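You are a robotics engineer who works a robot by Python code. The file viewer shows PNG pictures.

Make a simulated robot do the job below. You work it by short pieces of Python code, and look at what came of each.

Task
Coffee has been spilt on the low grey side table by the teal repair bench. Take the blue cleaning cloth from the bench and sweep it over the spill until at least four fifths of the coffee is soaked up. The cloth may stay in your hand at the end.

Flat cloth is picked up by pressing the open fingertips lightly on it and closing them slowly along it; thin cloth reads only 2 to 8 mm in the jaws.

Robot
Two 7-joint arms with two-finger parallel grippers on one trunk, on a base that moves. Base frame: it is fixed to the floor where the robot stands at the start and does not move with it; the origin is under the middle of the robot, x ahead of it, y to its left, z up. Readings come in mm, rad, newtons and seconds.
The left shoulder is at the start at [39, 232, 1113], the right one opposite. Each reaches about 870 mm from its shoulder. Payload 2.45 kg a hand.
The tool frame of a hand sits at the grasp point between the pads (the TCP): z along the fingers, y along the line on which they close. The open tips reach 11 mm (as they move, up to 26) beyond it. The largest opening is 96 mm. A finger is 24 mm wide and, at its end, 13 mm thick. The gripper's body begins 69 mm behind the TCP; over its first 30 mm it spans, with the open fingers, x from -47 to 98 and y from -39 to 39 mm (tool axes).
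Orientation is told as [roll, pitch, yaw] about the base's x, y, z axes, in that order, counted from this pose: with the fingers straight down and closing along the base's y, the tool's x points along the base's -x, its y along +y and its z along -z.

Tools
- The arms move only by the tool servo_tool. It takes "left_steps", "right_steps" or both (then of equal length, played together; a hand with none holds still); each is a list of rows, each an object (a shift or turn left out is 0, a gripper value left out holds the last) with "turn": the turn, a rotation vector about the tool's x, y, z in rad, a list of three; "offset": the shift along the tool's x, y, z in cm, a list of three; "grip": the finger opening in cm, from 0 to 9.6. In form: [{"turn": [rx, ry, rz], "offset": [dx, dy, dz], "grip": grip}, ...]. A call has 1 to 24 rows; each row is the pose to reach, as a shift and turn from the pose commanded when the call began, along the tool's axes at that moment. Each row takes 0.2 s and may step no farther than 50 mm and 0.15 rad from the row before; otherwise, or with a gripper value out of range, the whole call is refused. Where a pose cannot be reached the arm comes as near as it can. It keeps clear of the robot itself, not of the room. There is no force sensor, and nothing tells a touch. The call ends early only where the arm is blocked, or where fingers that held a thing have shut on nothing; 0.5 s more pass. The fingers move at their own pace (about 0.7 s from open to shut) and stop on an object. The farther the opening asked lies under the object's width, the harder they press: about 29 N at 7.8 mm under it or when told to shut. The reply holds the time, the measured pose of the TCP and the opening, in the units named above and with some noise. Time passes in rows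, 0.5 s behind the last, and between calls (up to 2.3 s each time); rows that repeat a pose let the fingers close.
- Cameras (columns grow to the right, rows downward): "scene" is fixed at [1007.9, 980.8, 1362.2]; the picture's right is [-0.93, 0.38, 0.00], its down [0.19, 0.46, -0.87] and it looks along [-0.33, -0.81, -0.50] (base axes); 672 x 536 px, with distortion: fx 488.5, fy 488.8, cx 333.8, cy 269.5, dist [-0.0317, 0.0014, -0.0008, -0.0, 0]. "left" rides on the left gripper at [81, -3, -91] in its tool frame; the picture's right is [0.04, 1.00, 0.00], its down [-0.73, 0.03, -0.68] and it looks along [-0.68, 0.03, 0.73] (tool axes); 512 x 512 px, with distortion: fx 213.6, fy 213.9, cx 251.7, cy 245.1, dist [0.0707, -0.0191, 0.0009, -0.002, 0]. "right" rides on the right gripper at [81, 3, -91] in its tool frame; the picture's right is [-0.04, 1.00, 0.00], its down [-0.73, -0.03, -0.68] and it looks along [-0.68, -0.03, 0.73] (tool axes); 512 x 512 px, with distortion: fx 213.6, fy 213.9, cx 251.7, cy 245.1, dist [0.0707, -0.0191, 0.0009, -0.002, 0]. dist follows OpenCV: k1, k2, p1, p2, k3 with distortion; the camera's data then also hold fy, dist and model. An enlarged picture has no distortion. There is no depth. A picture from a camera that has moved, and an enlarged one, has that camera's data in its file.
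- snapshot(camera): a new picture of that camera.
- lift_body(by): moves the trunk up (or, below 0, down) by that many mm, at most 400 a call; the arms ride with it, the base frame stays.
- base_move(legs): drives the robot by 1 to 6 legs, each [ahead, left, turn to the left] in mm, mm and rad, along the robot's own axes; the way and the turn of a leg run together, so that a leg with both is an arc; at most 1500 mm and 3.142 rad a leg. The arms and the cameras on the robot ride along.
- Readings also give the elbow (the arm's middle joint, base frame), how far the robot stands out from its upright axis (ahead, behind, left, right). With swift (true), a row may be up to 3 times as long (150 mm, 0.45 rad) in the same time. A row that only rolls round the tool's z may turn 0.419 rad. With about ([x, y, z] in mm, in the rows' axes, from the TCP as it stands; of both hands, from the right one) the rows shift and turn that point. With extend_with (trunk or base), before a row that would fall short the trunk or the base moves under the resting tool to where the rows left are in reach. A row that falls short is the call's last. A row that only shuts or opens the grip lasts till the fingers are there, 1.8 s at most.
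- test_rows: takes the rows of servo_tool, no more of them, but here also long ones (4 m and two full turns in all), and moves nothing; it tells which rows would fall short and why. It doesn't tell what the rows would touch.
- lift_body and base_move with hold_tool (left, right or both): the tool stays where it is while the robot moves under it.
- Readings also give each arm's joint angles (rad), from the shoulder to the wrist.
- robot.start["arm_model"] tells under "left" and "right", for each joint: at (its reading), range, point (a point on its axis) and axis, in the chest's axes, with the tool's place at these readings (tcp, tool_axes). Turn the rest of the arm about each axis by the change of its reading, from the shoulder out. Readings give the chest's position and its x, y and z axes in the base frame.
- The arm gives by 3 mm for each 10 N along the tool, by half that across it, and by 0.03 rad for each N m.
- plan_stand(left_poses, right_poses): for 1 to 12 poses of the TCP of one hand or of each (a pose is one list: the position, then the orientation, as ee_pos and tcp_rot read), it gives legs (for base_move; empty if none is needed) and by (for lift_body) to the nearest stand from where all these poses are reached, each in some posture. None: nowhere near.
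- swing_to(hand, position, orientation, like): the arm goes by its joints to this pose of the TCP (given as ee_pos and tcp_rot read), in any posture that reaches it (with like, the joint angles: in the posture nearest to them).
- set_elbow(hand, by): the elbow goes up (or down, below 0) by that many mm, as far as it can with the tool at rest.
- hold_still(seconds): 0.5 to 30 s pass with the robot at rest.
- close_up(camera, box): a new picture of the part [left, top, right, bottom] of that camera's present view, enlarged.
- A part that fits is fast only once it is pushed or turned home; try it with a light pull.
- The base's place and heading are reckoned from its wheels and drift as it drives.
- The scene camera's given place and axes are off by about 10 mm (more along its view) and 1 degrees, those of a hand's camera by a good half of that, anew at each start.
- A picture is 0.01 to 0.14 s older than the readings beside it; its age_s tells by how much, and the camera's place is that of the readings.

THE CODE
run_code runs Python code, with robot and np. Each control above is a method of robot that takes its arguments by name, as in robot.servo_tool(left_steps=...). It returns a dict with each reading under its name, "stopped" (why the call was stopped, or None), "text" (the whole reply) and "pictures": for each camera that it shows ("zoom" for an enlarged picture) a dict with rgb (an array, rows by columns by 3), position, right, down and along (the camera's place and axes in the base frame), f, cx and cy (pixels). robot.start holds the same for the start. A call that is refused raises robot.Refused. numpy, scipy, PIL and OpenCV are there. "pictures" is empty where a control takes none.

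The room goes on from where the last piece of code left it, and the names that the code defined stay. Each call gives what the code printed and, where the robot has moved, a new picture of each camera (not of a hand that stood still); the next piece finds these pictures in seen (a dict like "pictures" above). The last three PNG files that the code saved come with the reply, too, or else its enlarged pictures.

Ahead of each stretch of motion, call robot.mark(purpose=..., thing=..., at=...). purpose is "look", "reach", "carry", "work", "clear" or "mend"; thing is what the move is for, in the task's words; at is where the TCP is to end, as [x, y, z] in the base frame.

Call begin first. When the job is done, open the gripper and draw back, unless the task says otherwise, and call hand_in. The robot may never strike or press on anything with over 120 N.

Request:
begin()

```text
The code runs in /workdir/runs/start0.
time: 0.0
left_ee_pos: [503.8, 391.2, 920.1]
left_tcp_rot: [-0.001, 0.003, 0.0]
left_width: 96.0
left_joint angles: [1.026, 0.942, -0.6, 1.682, 1.225, -2.012, 0.482]
left_elbow: [230.1, 503.2, 1005.3]
right_ee_pos: [430.3, -141.5, 979.6]
right_tcp_rot: [-0.002, 0.002, 0.0]
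right_width: 96.0
right_joint angles: [1.41, 0.632, -1.028, 2.023, -1.595, 2.009, -1.815]
right_elbow: [328.6, -413.4, 1054.4]
trunk travel left (down, up): [-282.0, 285.0]
robot x, y, heading: [-0.3, -1.2, -0.0]
stands out: [555.0, 291.0, 581.0, 490.0]
chest position: [25.4, 2.2, 1114.0]
chest axes: [[0.9953, -0.0001, -0.0965], [0.0, 1.0, -0.0012], [0.0965, 0.0012, 0.9953]]
at 0 s; pictures: scene, right, left
```

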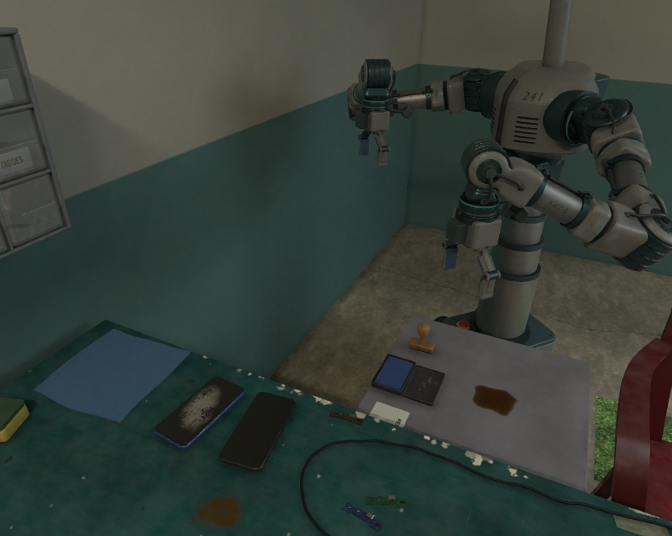

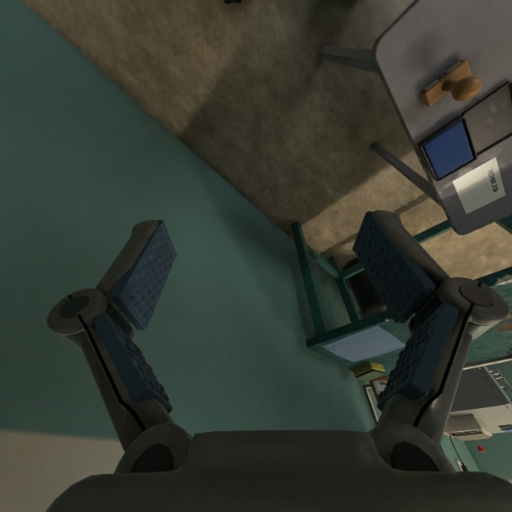

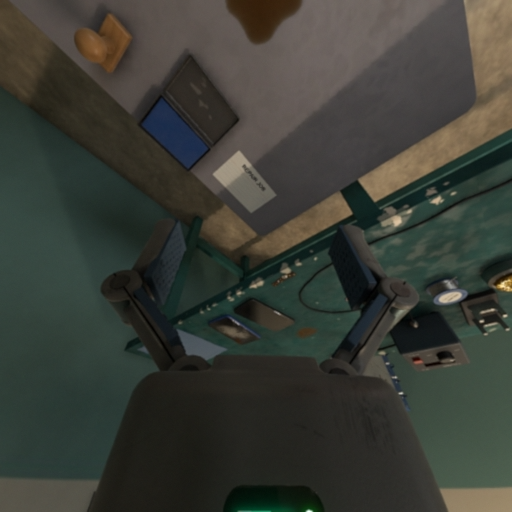

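```python
import json
print(robot.start.keys())
print(robot.start['text'])
print(json.dumps(robot.start['arm_model'],default=lambda o:np.array(o).tolist()))
for k,p in robot.start['pictures'].items():
    print(k,{kk:(vv if kk!='rgb' else vv.shape) for kk,vv in p.items()})
from PIL import Image
for k,p in robot.start['pictures'].items():
    im=Image.fromarray(p['rgb']); im=im.resize((im.width*2,im.height*2),Image.LANCZOS)
    a=np.array(im).astype(float)/255
    Image.fromarray((np.clip(a*1.5,0,1)**0.8*255).astype(np.uint8)).save(f'start_{k}.png')
```

```text
dict_keys(['stopped', 'text', 'time', 'left_ee_pos', 'left_tcp_rot', 'left_width', 'left_joint angles', 'left_elbow', 'right_ee_pos', 'right_tcp_rot', 'right_width', 'right_joint angles', 'right_elbow', 'trunk travel left (down, up)', 'robot x, y, heading', 'stands out', 'chest position', 'chest axes', 'pictures', 'arm_model'])
time: 0.0
left_ee_pos: [503.8, 391.2, 920.1]
left_tcp_rot: [-0.001, 0.003, 0.0]
left_width: 96.0
left_joint angles: [1.026, 0.942, -0.6, 1.682, 1.225, -2.012, 0.482]
left_elbow: [230.1, 503.2, 1005.3]
right_ee_pos: [430.3, -141.5, 979.6]
right_tcp_rot: [-0.002, 0.002, 0.0]
right_width: 96.0
right_joint angles: [1.41, 0.632, -1.028, 2.023, -1.595, 2.009, -1.815]
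right_elbow: [328.6, -413.4, 1054.4]
trunk travel left (down, up): [-282.0, 285.0]
robot x, y, heading: [-0.3, -1.2, -0.0]
stands out: [555.0, 291.0, 581.0, 490.0]
chest position: [25.4, 2.2, 1114.0]
chest axes: [[0.9953, -0.0001, -0.0965], [0.0, 1.0, -0.0012], [0.0965, 0.0012, 0.9953]]
{"left": {"at": [1.0266, 0.94178, -0.5997, 1.68197, 1.22522, -2.01184, 0.48206], "range": [[-1.15192, 2.96706], [-0.40143, 2.56563], [-2.56563, 2.56563], [0.03491, 2.51327], [-2.86234, 2.86234], [-2.00713, 2.00713], [-3.00197, 3.00197]], "point": [[15.0, 160.1, 1.1], [15.0, 231.1, 1.2], [67.0, 314.3, -29.9], [213.0, 498.6, -87.9], [307.5, 479.3, -44.3], [470.1, 388.8, 64.2], [475.6, 388.9, 9.4]], "axis": [[0.0001, -1.0, -0.0012], [0.5141, -0.001, 0.8578], [-0.5046, -0.809, 0.3015], [0.2825, -0.4847, -0.8278], [-0.7548, 0.4203, -0.5037], [-0.4614, -0.8859, -0.0478], [-0.0995, -0.0019, 0.995]], "slides": [false, false, false, false, false, false, false], "tcp": [490.7, 389.2, -141.4], "tool_axes": [[-0.995, 0.0003, -0.0995], [0.0001, 1.0, 0.0019], [0.0995, 0.0019, -0.995]]}, "right": {"at": [1.40935, 0.63268, -1.02713, 2.02214, -1.59558, 2.00835, -1.81427], "range": [[-1.15192, 2.96706], [-0.40143, 2.56563], [-2.56563, 2.56563], [0.03491, 2.51327], [-2.86234, 2.86234], [-2.00713, 2.00713], [-3.00197, 3.00197]], "point": [[15.1, -162.7, 0.7], [15.1, -233.7, 0.6], [97.1, -294.6, -12.4], [306.1, -415.6, -29.7], [353.4, -333.6, 17.6], [391.1, -144.3, 113.4], [396.6, -144.3, 58.6]], "axis": [[0.0001, -1.0, -0.0012], [-0.1564, 0.0012, -0.9877], [0.7966, -0.591, -0.1268], [-0.1682, -0.4182, 0.8926], [0.1751, 0.8785, 0.4446], [-0.9656, 0.2413, -0.0966], [0.0998, 0.0012, -0.995]], "slides": [false, false, false, false, false, false, false], "tcp": [411.7, -144.1, -92.2], "tool_axes": [[-0.995, 0.0002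, -0.0998], [0.0001, 1.0, 0.0013], [0.0998, 0.0012, -0.995]]}}
scene {'position': array([1007.9,  980.8, 1362.2]), 'right': array([-0.9269,  0.3753,  0.    ]), 'down': array([ 0.186 ,  0.4594, -0.8685]), 'along': array([-0.326 , -0.805 , -0.4957]), 'f': 488.5, 'cx': 333.8, 'cy': 269.5, 'fy': 488.8, 'dist': array([-0.0317,  0.0014, -0.0008, -0.    ,  0.    ]), 'model': 'radial', 'age_s': 0.096, 'rgb': (536, 672, 3)}
right {'position': array([ 347. , -138.9, 1071.6]), 'right': array([ 0.0409,  0.9992, -0.0013]), 'down': array([ 0.7346, -0.0293,  0.6779]), 'along': array([ 0.6772, -0.0287, -0.7352]), 'f': 213.6, 'cx': 251.7, 'cy': 245.1, 'fy': 213.9, 'dist': array([ 0.0707, -0.0191,  0.0009, -0.002 ,  0.    ]), 'model': 'radial', 'age_s': 0.077, 'rgb': (512, 512, 3)}
left {'position': array([ 422.4,  388.2, 1011.1]), 'right': array([-3.990e-02,  9.992e-01,  2.000e-04]), 'down': array([0.7342, 0.0292, 0.6782]), 'along': array([ 0.6777,  0.0272, -0.7348]), 'f': 213.6, 'cx': 251.7, 'cy': 245.1, 'fy': 213.9, 'dist': array([ 0.0707, -0.0191,  0.0009, -0.002 ,  0.    ]), 'model': 'radial', 'age_s': 0.083, 'rgb': (512, 512, 3)}
at 0 s; pictures: start_scene.png, start_right.png, start_left.png
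```

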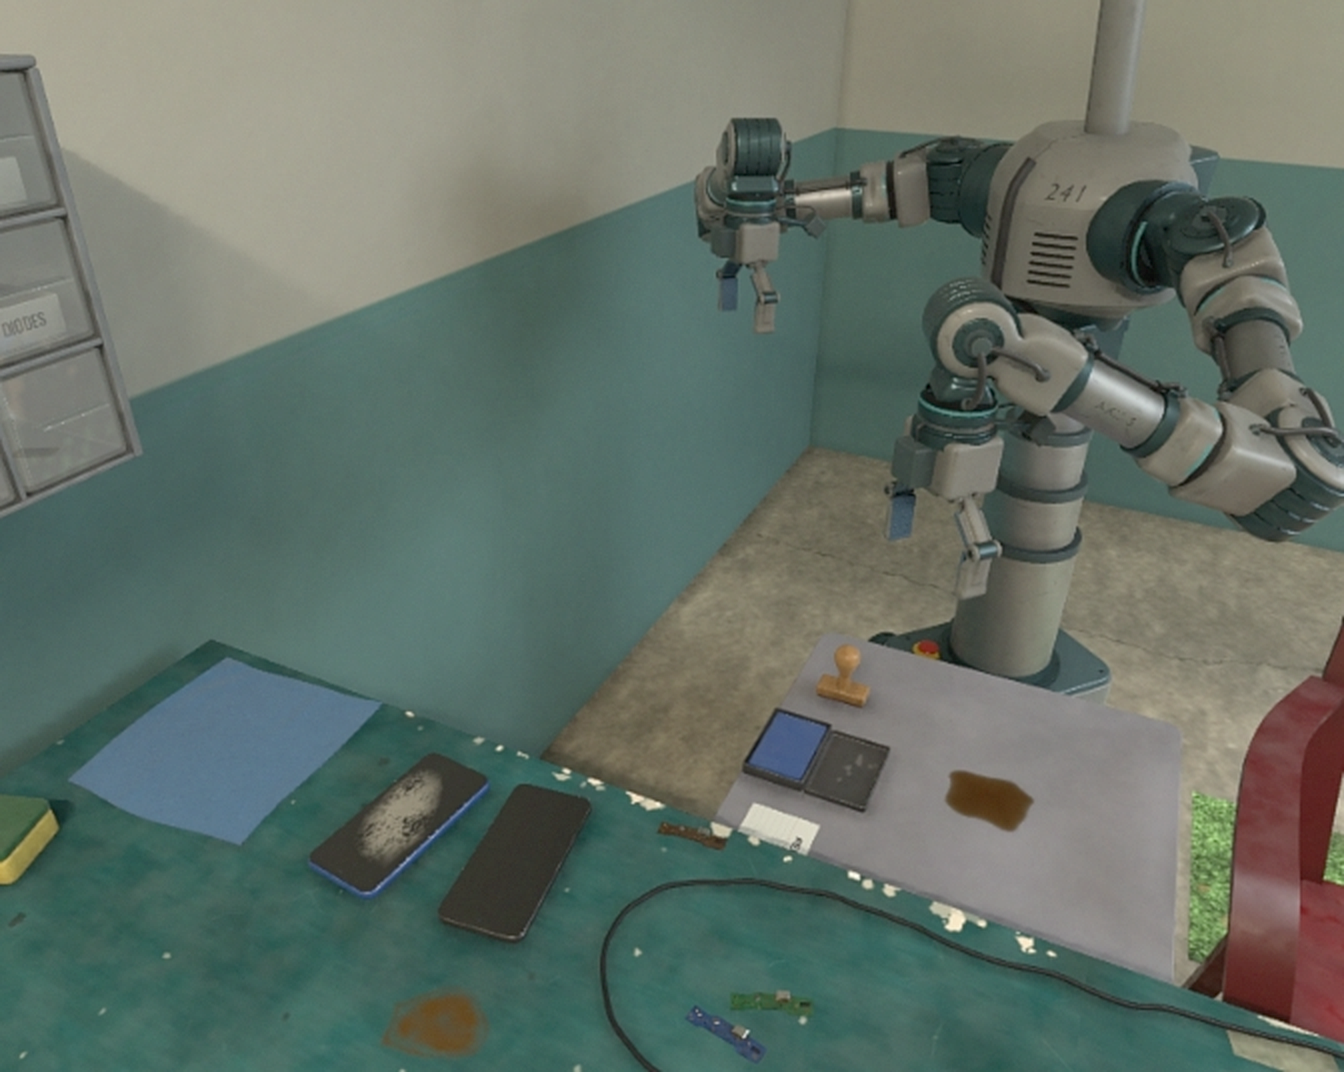

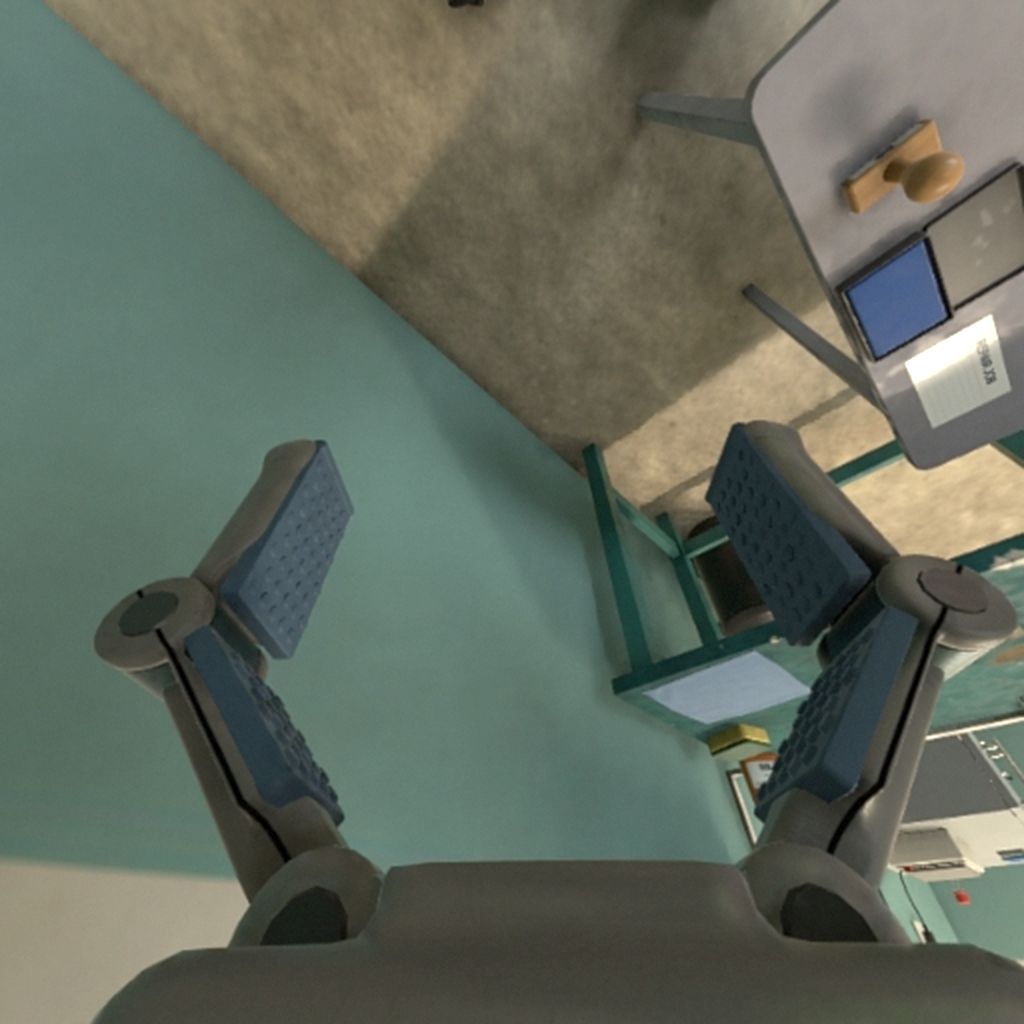

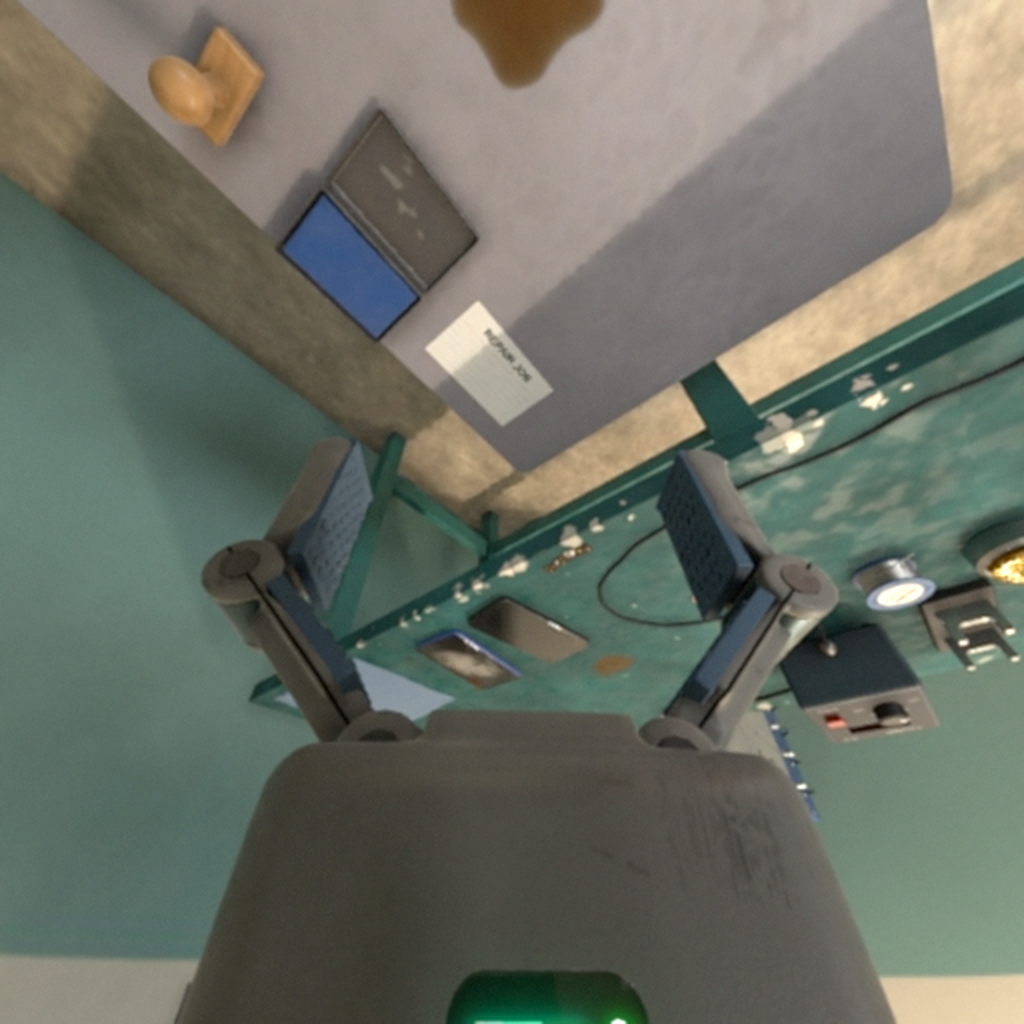

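```python
import cv2
from scipy.spatial.transform import Rotation as Rot
np.set_printoptions(precision=3,suppress=True,linewidth=160)
def save(p,name,g=1.5,scale=1):
    a=p['rgb'] if isinstance(p,dict) else p
    im=Image.fromarray((np.clip(a/255*g,0,1)**0.85*255).astype(np.uint8))
    if scale!=1: im=im.resize((int(im.width*scale),int(im.height*scale)),Image.LANCZOS)
    im.save(name)
def zoom(cam,box,name=None,g=1.5,scale=1):
    r=robot.close_up(camera=cam,box=list(box)); p=r['pictures']['zoom']
    if name: save(p,name,g,scale)
    return p
def ray(p,u,v):
    if 'dist' in p and p['dist'] is not None:
        K=np.array([[p['f'],0,p['cx']],[0,p.get('fy',p['f']),p['cy']],[0,0,1]])
        x,y=cv2.undistortPointsIter(np.array([[[u,v]]],float),K,np.array(p['dist'],float),None,None,(3,100,1e-9))[0,0]
    else:
        x=(u-p['cx'])/p['f']; y=(v-p['cy'])/p.get('fy',p['f'])
    d=np.array(p['along'])+x*np.array(p['right'])+y*np.array(p['down'])
    return np.array(p['position'],float),d/np.linalg.norm(d)
def onz(p,u,v,z):
    o,d=ray(p,u,v); return o+d*(z-o[2])/d[2]
def tri(*obs):
    A=np.zeros((3,3));b=np.zeros(3);rs=[ray(*o) for o in obs]
    for o,d in rs:
        M=np.eye(3)-np.outer(d,d);A+=M;b+=M@o
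    X=np.linalg.solve(A,b)
    return X,[round(float(np.linalg.norm(np.cross(X-o,d))),1) for o,d in rs]
S0,R0,L0=[robot.start['pictures'][k] for k in('scene','right','left')]
zs1=zoom('scene',[350,300,530,444],'zs1.png',scale=1.5)
zs2=zoom('scene',[20,300,220,460],'zs2.png',scale=1.5)
zs3=zoom('scene',[140,350,380,536],'zs3.png',scale=1.5)
for p in (zs1,zs2,zs3): print({kk:(vv if kk!='rgb' else vv.shape) for kk,vv in p.items()})
```

```text
{'position': array([1007.9,  980.8, 1362.2]), 'right': array([-0.927,  0.375,  0.   ]), 'down': array([ 0.186,  0.459, -0.869]), 'along': array([-0.326, -0.805, -0.496]), 'f': 1802.1, 'cx': -59.3, 'cy': -112.7, 'age_s': 0.096, 'rgb': (538, 672, 3)}
{'position': array([1007.9,  980.8, 1362.2]), 'right': array([-0.927,  0.375,  0.   ]), 'down': array([ 0.186,  0.459, -0.869]), 'along': array([-0.326, -0.805, -0.496]), 'f': 1595.4, 'cx': 1044.4, 'cy': -98.5, 'age_s': 0.096, 'rgb': (538, 672, 3)}
{'position': array([1007.9,  980.8, 1362.2]), 'right': array([-0.927,  0.375,  0.   ]), 'down': array([ 0.186,  0.459, -0.869]), 'along': array([-0.326, -0.805, -0.496]), 'f': 1348.0, 'cx': 543.1, 'cy': -215.9, 'age_s': 0.096, 'rgb': (538, 672, 3)}
at 0 s; pictures: zs1.png, zs2.png, zs3.png
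```

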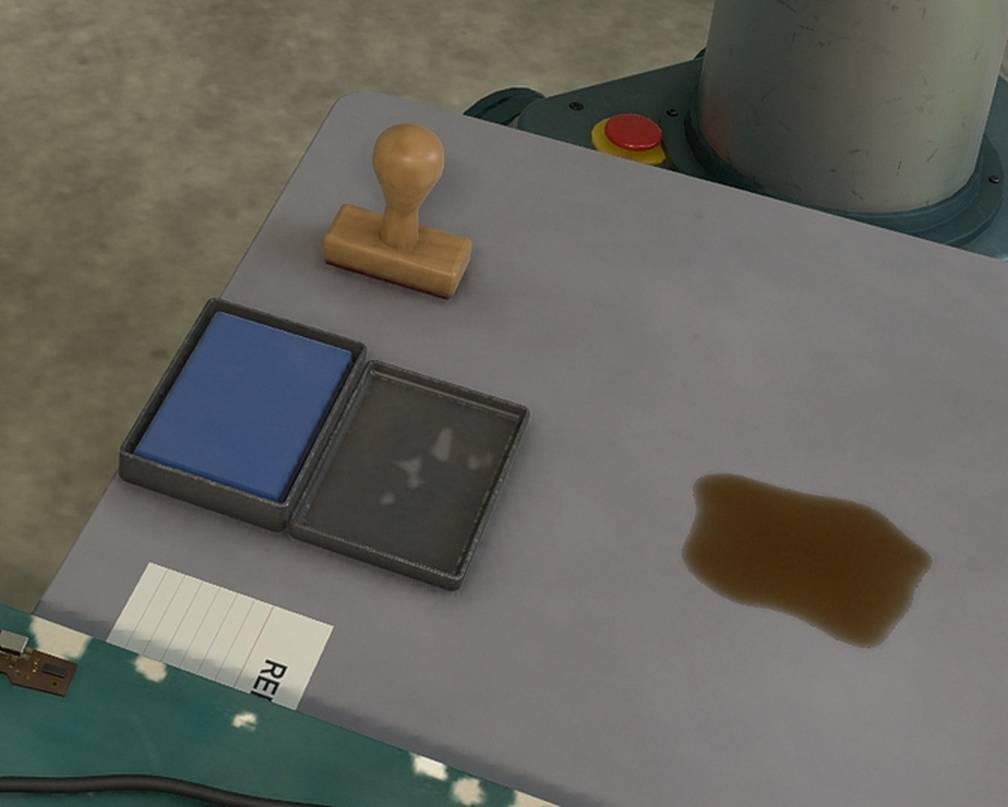

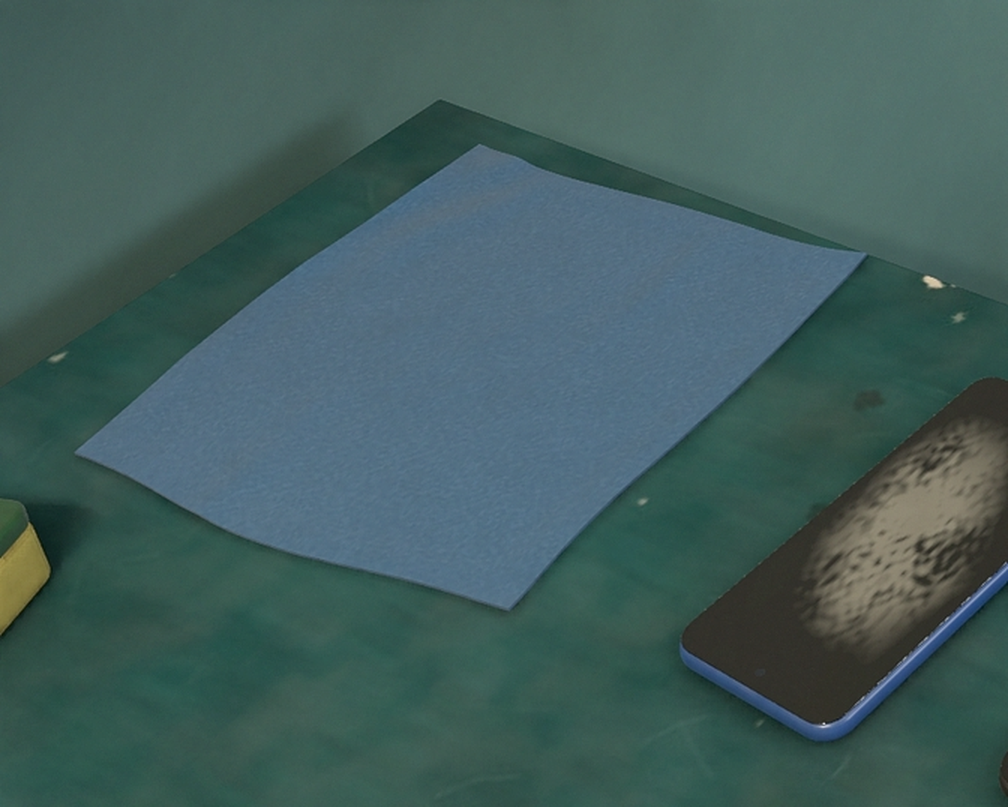

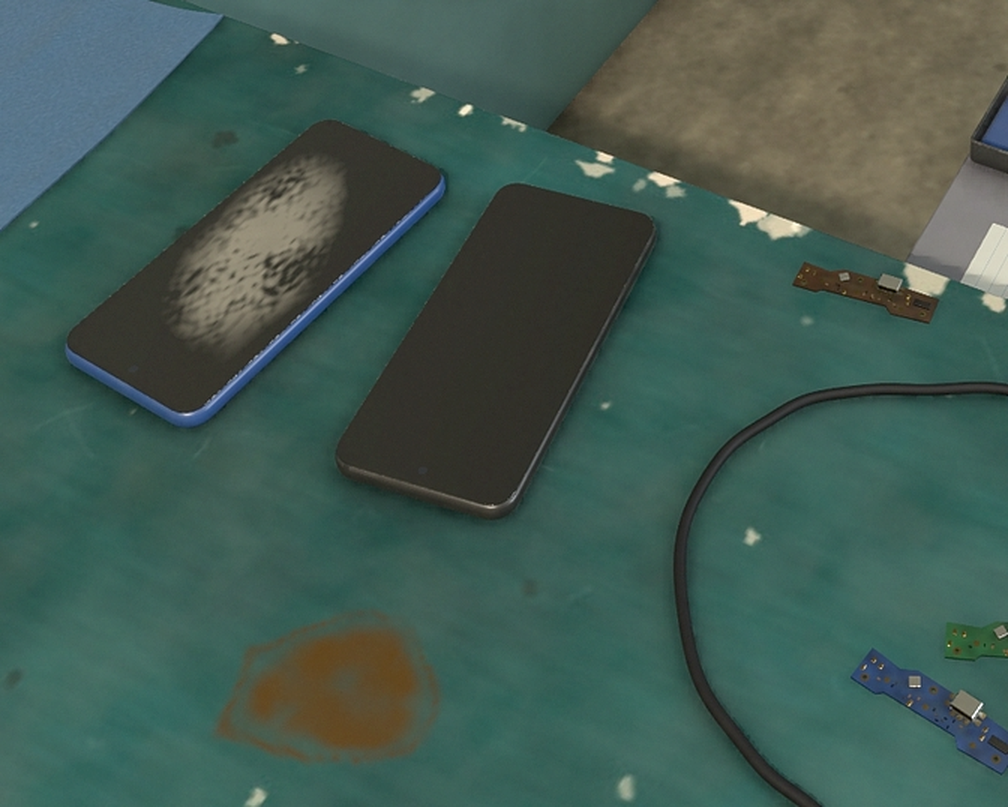

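```python
zl1=zoom('left',[60,0,320,260],'zl1.png',g=1.2,scale=2)
zl2=zoom('left',[115,220,335,440],'zl2.png',scale=2)
zr1=zoom('right',[332,50,512,230],'zr1.png',g=1.2,scale=2)
for p in (zl1,zl2,zr1): print({kk:(vv if kk!='rgb' else vv.shape) for kk,vv in p.items()})
```

```text
{'position': array([ 422.4,  388.2, 1011.1]), 'right': array([-0.04 ,  0.999,  0.   ]), 'down': array([0.734, 0.029, 0.678]), 'along': array([ 0.678,  0.027, -0.735]), 'f': 435.8, 'cx': 373.3, 'cy': 477.5, 'age_s': 0.083, 'rgb': (512, 512, 3)}
{'position': array([ 422.4,  388.2, 1011.1]), 'right': array([-0.04 ,  0.999,  0.   ]), 'down': array([0.734, 0.029, 0.678]), 'along': array([ 0.678,  0.027, -0.735]), 'f': 507.7, 'cx': 315.6, 'cy': 64.5, 'age_s': 0.083, 'rgb': (512, 512, 3)}
{'position': array([ 347. , -138.9, 1071.6]), 'right': array([ 0.041,  0.999, -0.001]), 'down': array([ 0.735, -0.029,  0.678]), 'along': array([ 0.677, -0.029, -0.735]), 'f': 635.5, 'cx': -226.6, 'cy': 555.0, 'age_s': 0.077, 'rgb': (512, 512, 3)}
at 0 s; pictures: zl1.png, zl2.png, zr1.png
```

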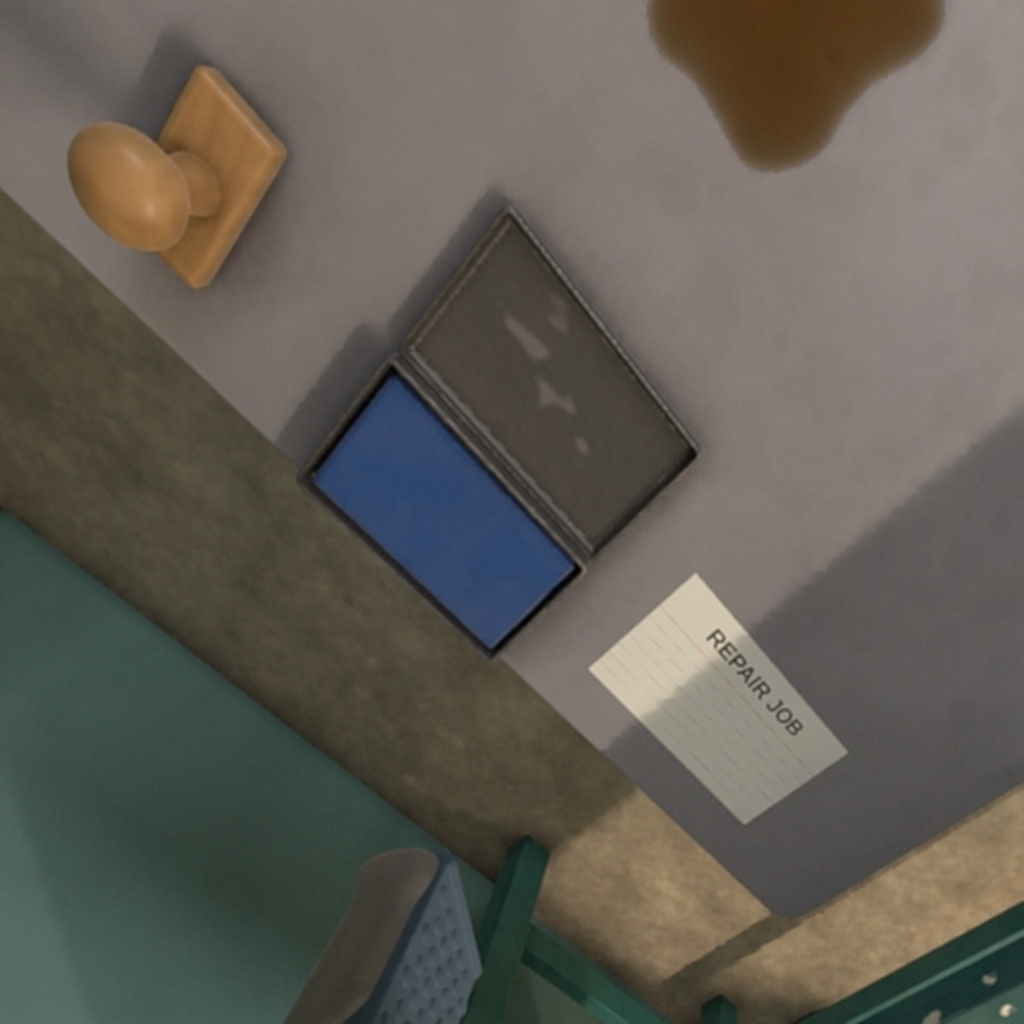

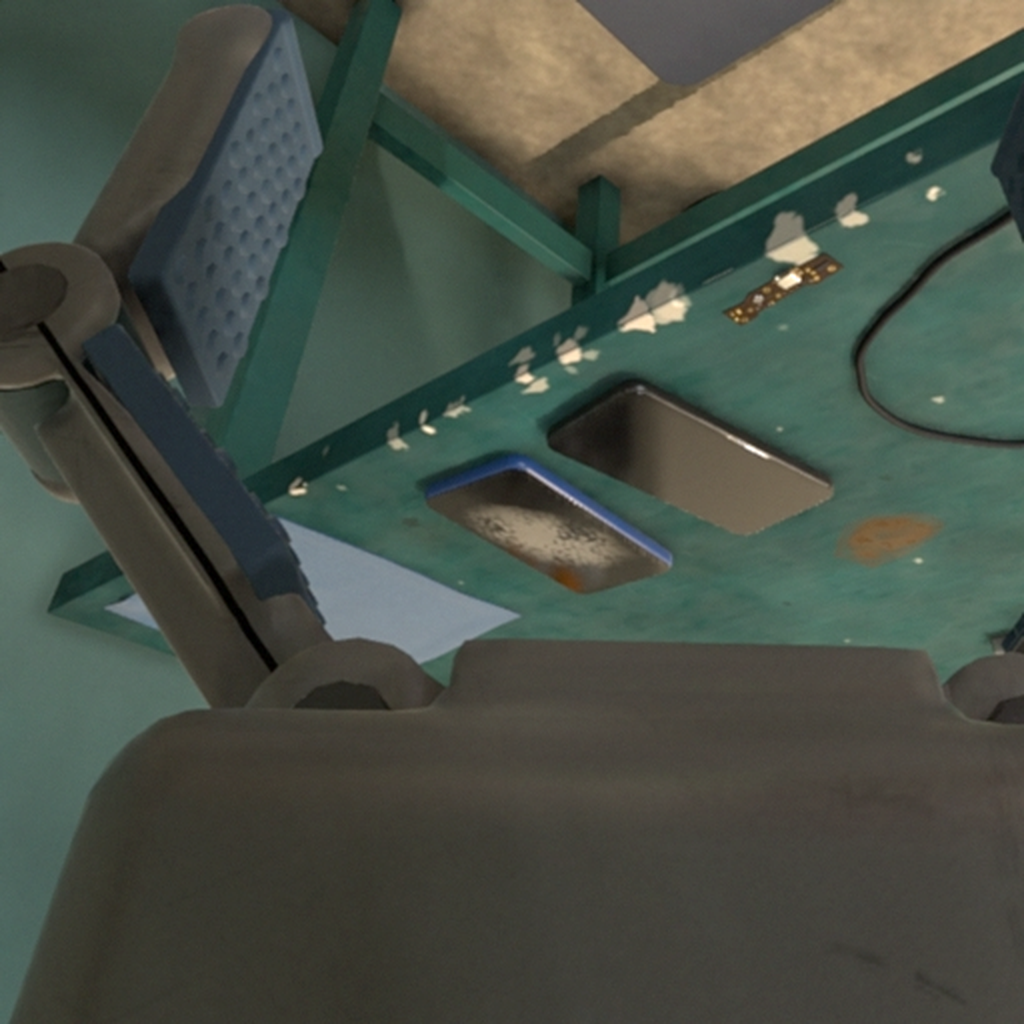

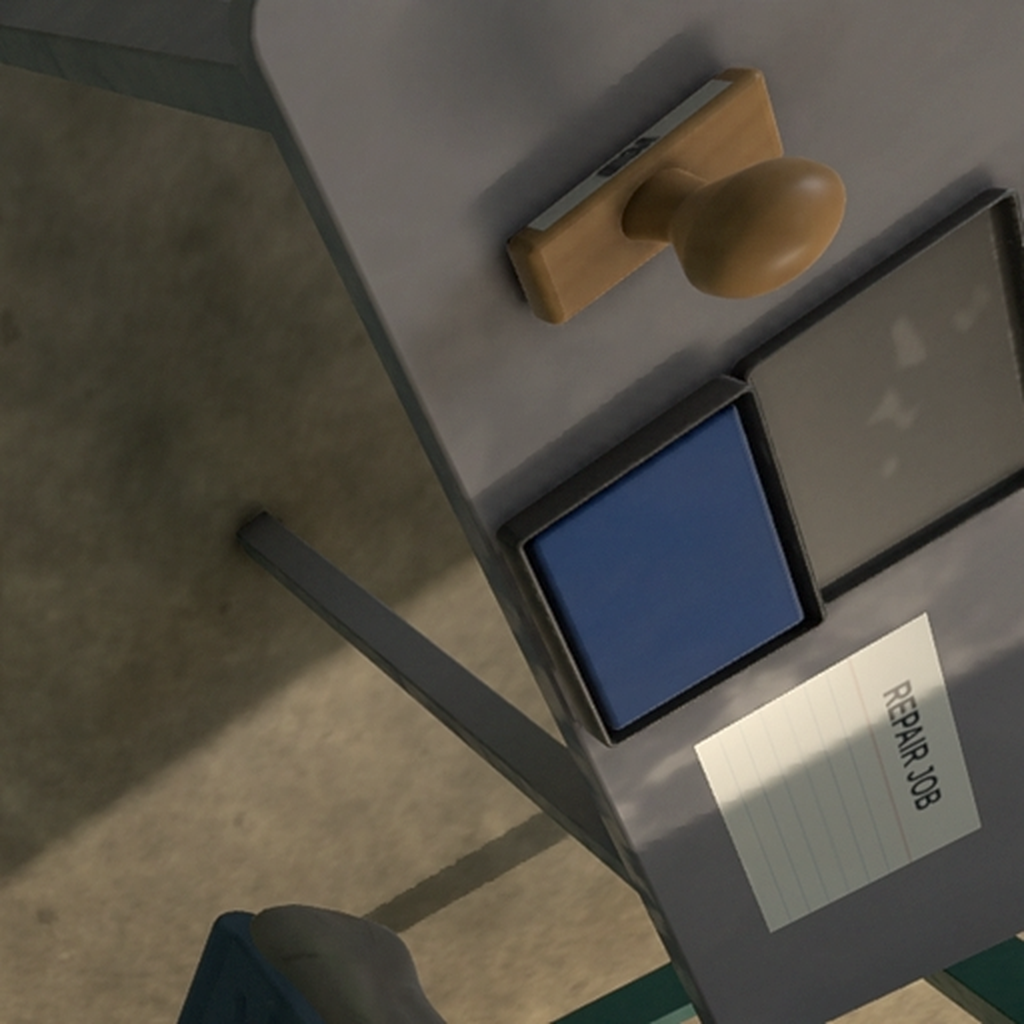

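```python
zr2=zoom('right',[290,280,420,410],'zr2.png',scale=2)
zs4=zoom('scene',[410,190,550,302],'zs4.png',g=2,scale=1.5)
zs5=zoom('scene',[310,70,440,174],'zs5.png',g=2,scale=1.5)
for p in (zr2,zs4,zs5): print({kk:(vv if kk!='rgb' else vv.shape) for kk,vv in p.items()})
```

```text
{'position': array([ 347. , -138.9, 1071.6]), 'right': array([ 0.041,  0.999, -0.001]), 'down': array([ 0.735, -0.029,  0.678]), 'along': array([ 0.677, -0.029, -0.735]), 'f': 869.0, 'cx': -151.6, 'cy': -135.9, 'age_s': 0.077, 'rgb': (512, 512, 3)}
{'position': array([1007.9,  980.8, 1362.2]), 'right': array([-0.927,  0.375,  0.   ]), 'down': array([ 0.186,  0.459, -0.869]), 'along': array([-0.326, -0.805, -0.496]), 'f': 2321.6, 'cx': -362.7, 'cy': 380.6, 'age_s': 0.096, 'rgb': (538, 672, 3)}
{'position': array([1007.9,  980.8, 1362.2]), 'right': array([-0.927,  0.375,  0.   ]), 'down': array([ 0.186,  0.459, -0.869]), 'along': array([-0.326, -0.805, -0.496]), 'f': 2502.0, 'cx': 123.5, 'cy': 1026.9, 'age_s': 0.096, 'rgb': (538, 672, 3)}
at 0 s; pictures: zr2.png, zs4.png, zs5.png
```

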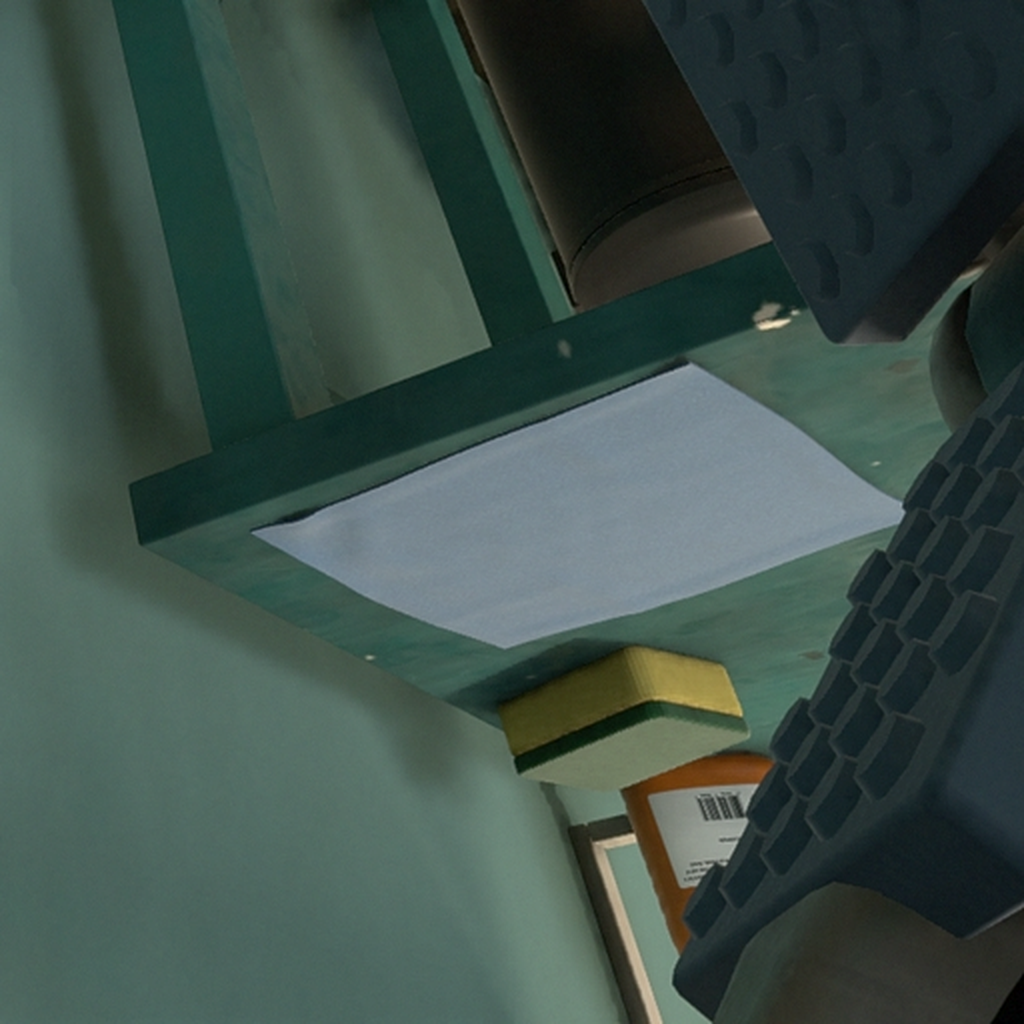

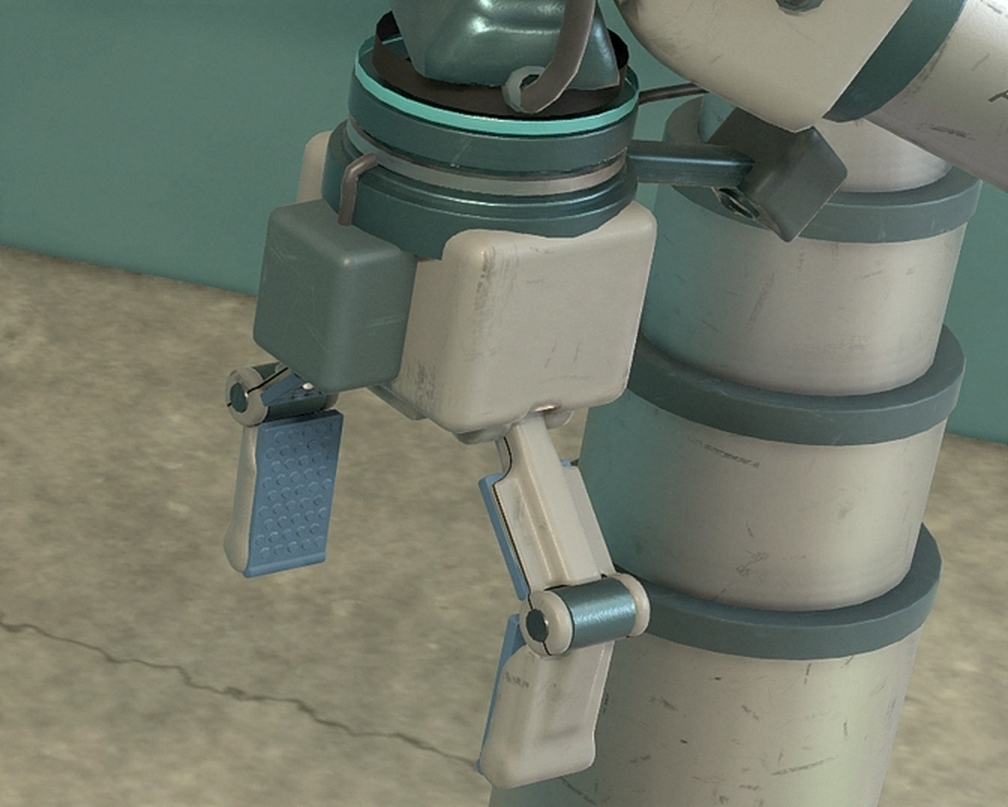

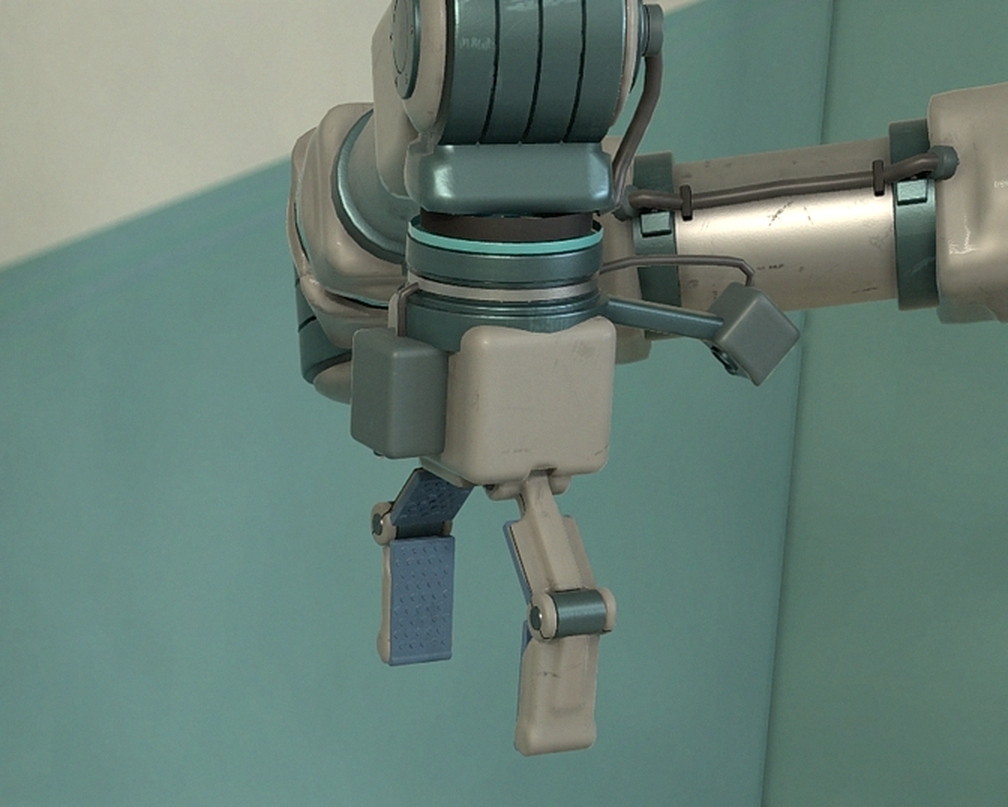

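```python
zl3=zoom('left',[90,200,230,340]); zl4=zoom('left',[290,200,430,340])
zr3=zoom('right',[40,200,200,360]); zr4=zoom('right',[345,190,511,356])
save(np.hstack([zl3['rgb'],zl4['rgb']]),'fl.png',2,1.5)
save(np.hstack([zr3['rgb'],zr4['rgb']]),'fr.png',2,1.5)
def O(p,u,v,s): return (p,(u+.5)/s-.5,(v+.5)/s-.5)
F={
'cardA':[O(zs1,150,563,1.5),O(zl1,588,668,2),O(zr1,694,747,2)],
'cardB':[O(zs1,334,627,1.5),O(zl1,696,573,2),O(zr1,926,613,2)],
'cardC':[O(zl1,848,752,2),O(zr1,981,827,2)],
'cardD':[O(zl1,745,825,2),O(zr1,772,931,2)],
'lid1':[O(zs1,387,499,1.5),O(zl1,582,446,2),O(zr1,889,465,2)],
'lid2':[O(zs1,412,468,1.5),O(zl1,553,397,2),O(zr1,891,409,2)],
'pad1':[O(zs1,219,311,1.5),O(zl1,314,479,2),O(zr1,532,545,2)],
'pad2':[O(zs1,352,352,1.5),O(zl1,395,374,2),O(zr1,735,404,2)],
'pad3':[O(zs1,279,500,1.5),O(zl1,575,568,2),O(zr1,804,618,2)],
'pad4':[O(zs1,136,452,1.5),O(zl1,492,649,2),O(zr1,616,730,2)],
'bcorner':[O(zs2,440,99,1.5),O(zl2,48,611,2),O(zr2,139,543,2)],
'c1':[O(zs2,479,144,1.5),O(zl2,105,607,2),O(zr2,251,531,2)],
'c2':[O(zs2,867,254,1.5),O(zr2,691,363,2)],
'c3':[O(zs2,510,609,1.5),O(zl2,521,616,2)],
'c4':[O(zs2,75,453,1.5),O(zr2,506,648,2)],
'b1':[O(zs2,642,502,1.5),O(zl2,461,582,2),O(zr2,876,463,2)],
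'b2':[O(zs2,57,357,1.5),O(zr2,370,657,2)],
'b3':[O(zs3,752,537,1.5),O(zl2,938,399,2)],
'b4':[O(zs3,605,405,1.5),O(zl2,780,429,2)],
'b5':[O(zs3,257,797,1.5),O(zl2,918,561,2)],
'b6':[O(zs3,301,69,1.5),O(zl2,342,488,2)],
}
for k,o in F.items(): print(k,*tri(*o))
```

```text
cardA [618.913 310.949 591.733] [17.2, 5.5, 12.7]
cardB [567.989 365.56  592.77 ] [17.3, 4.8, 14.6]
cardC [649.143 450.837 599.436] [3.9, 3.9]
cardD [700.427 398.407 596.523] [2.9, 2.9]
lid1 [515.549 316.15  594.348] [17.5, 6.1, 15.9]
lid2 [497.667 305.218 594.605] [17.4, 6.9, 15.9]
pad1 [532.506 200.64  602.395] [17.1, 7.5, 13.1]
pad2 [491.185 244.569 603.281] [17.7, 7.4, 15.5]
pad3 [563.154 310.665 604.885] [16.9, 5.7, 14.3]
pad4 [604.464 266.382 603.911] [16.9, 6.4, 12.7]
bcorner [1139.213   21.376  745.849] [13.4, 16.7, 5.1]
c1 [1122.62    66.278  748.722] [13.3, 16.0, 5.2]
c2 [981.216 203.015 758.876] [7.7, 7.7]
c3 [1117.428  335.547  745.002] [11.4, 11.4]
c4 [1255.376  210.051  760.693] [5.4, 5.4]
b1 [1068.807  306.205  749.299] [13.5, 13.5, 7.4]
b2 [1268.84   149.001  759.034] [5.1, 5.1]
b3 [848.009 545.94  743.473] [9.0, 9.0]
b4 [879.853 473.556 743.723] [10.1, 10.1]
b5 [1023.942  577.141  743.577] [9.8, 9.8]
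b6 [955.33  242.441 742.792] [11.7, 11.7]
at 0 s; pictures: fl.png, fr.png
```

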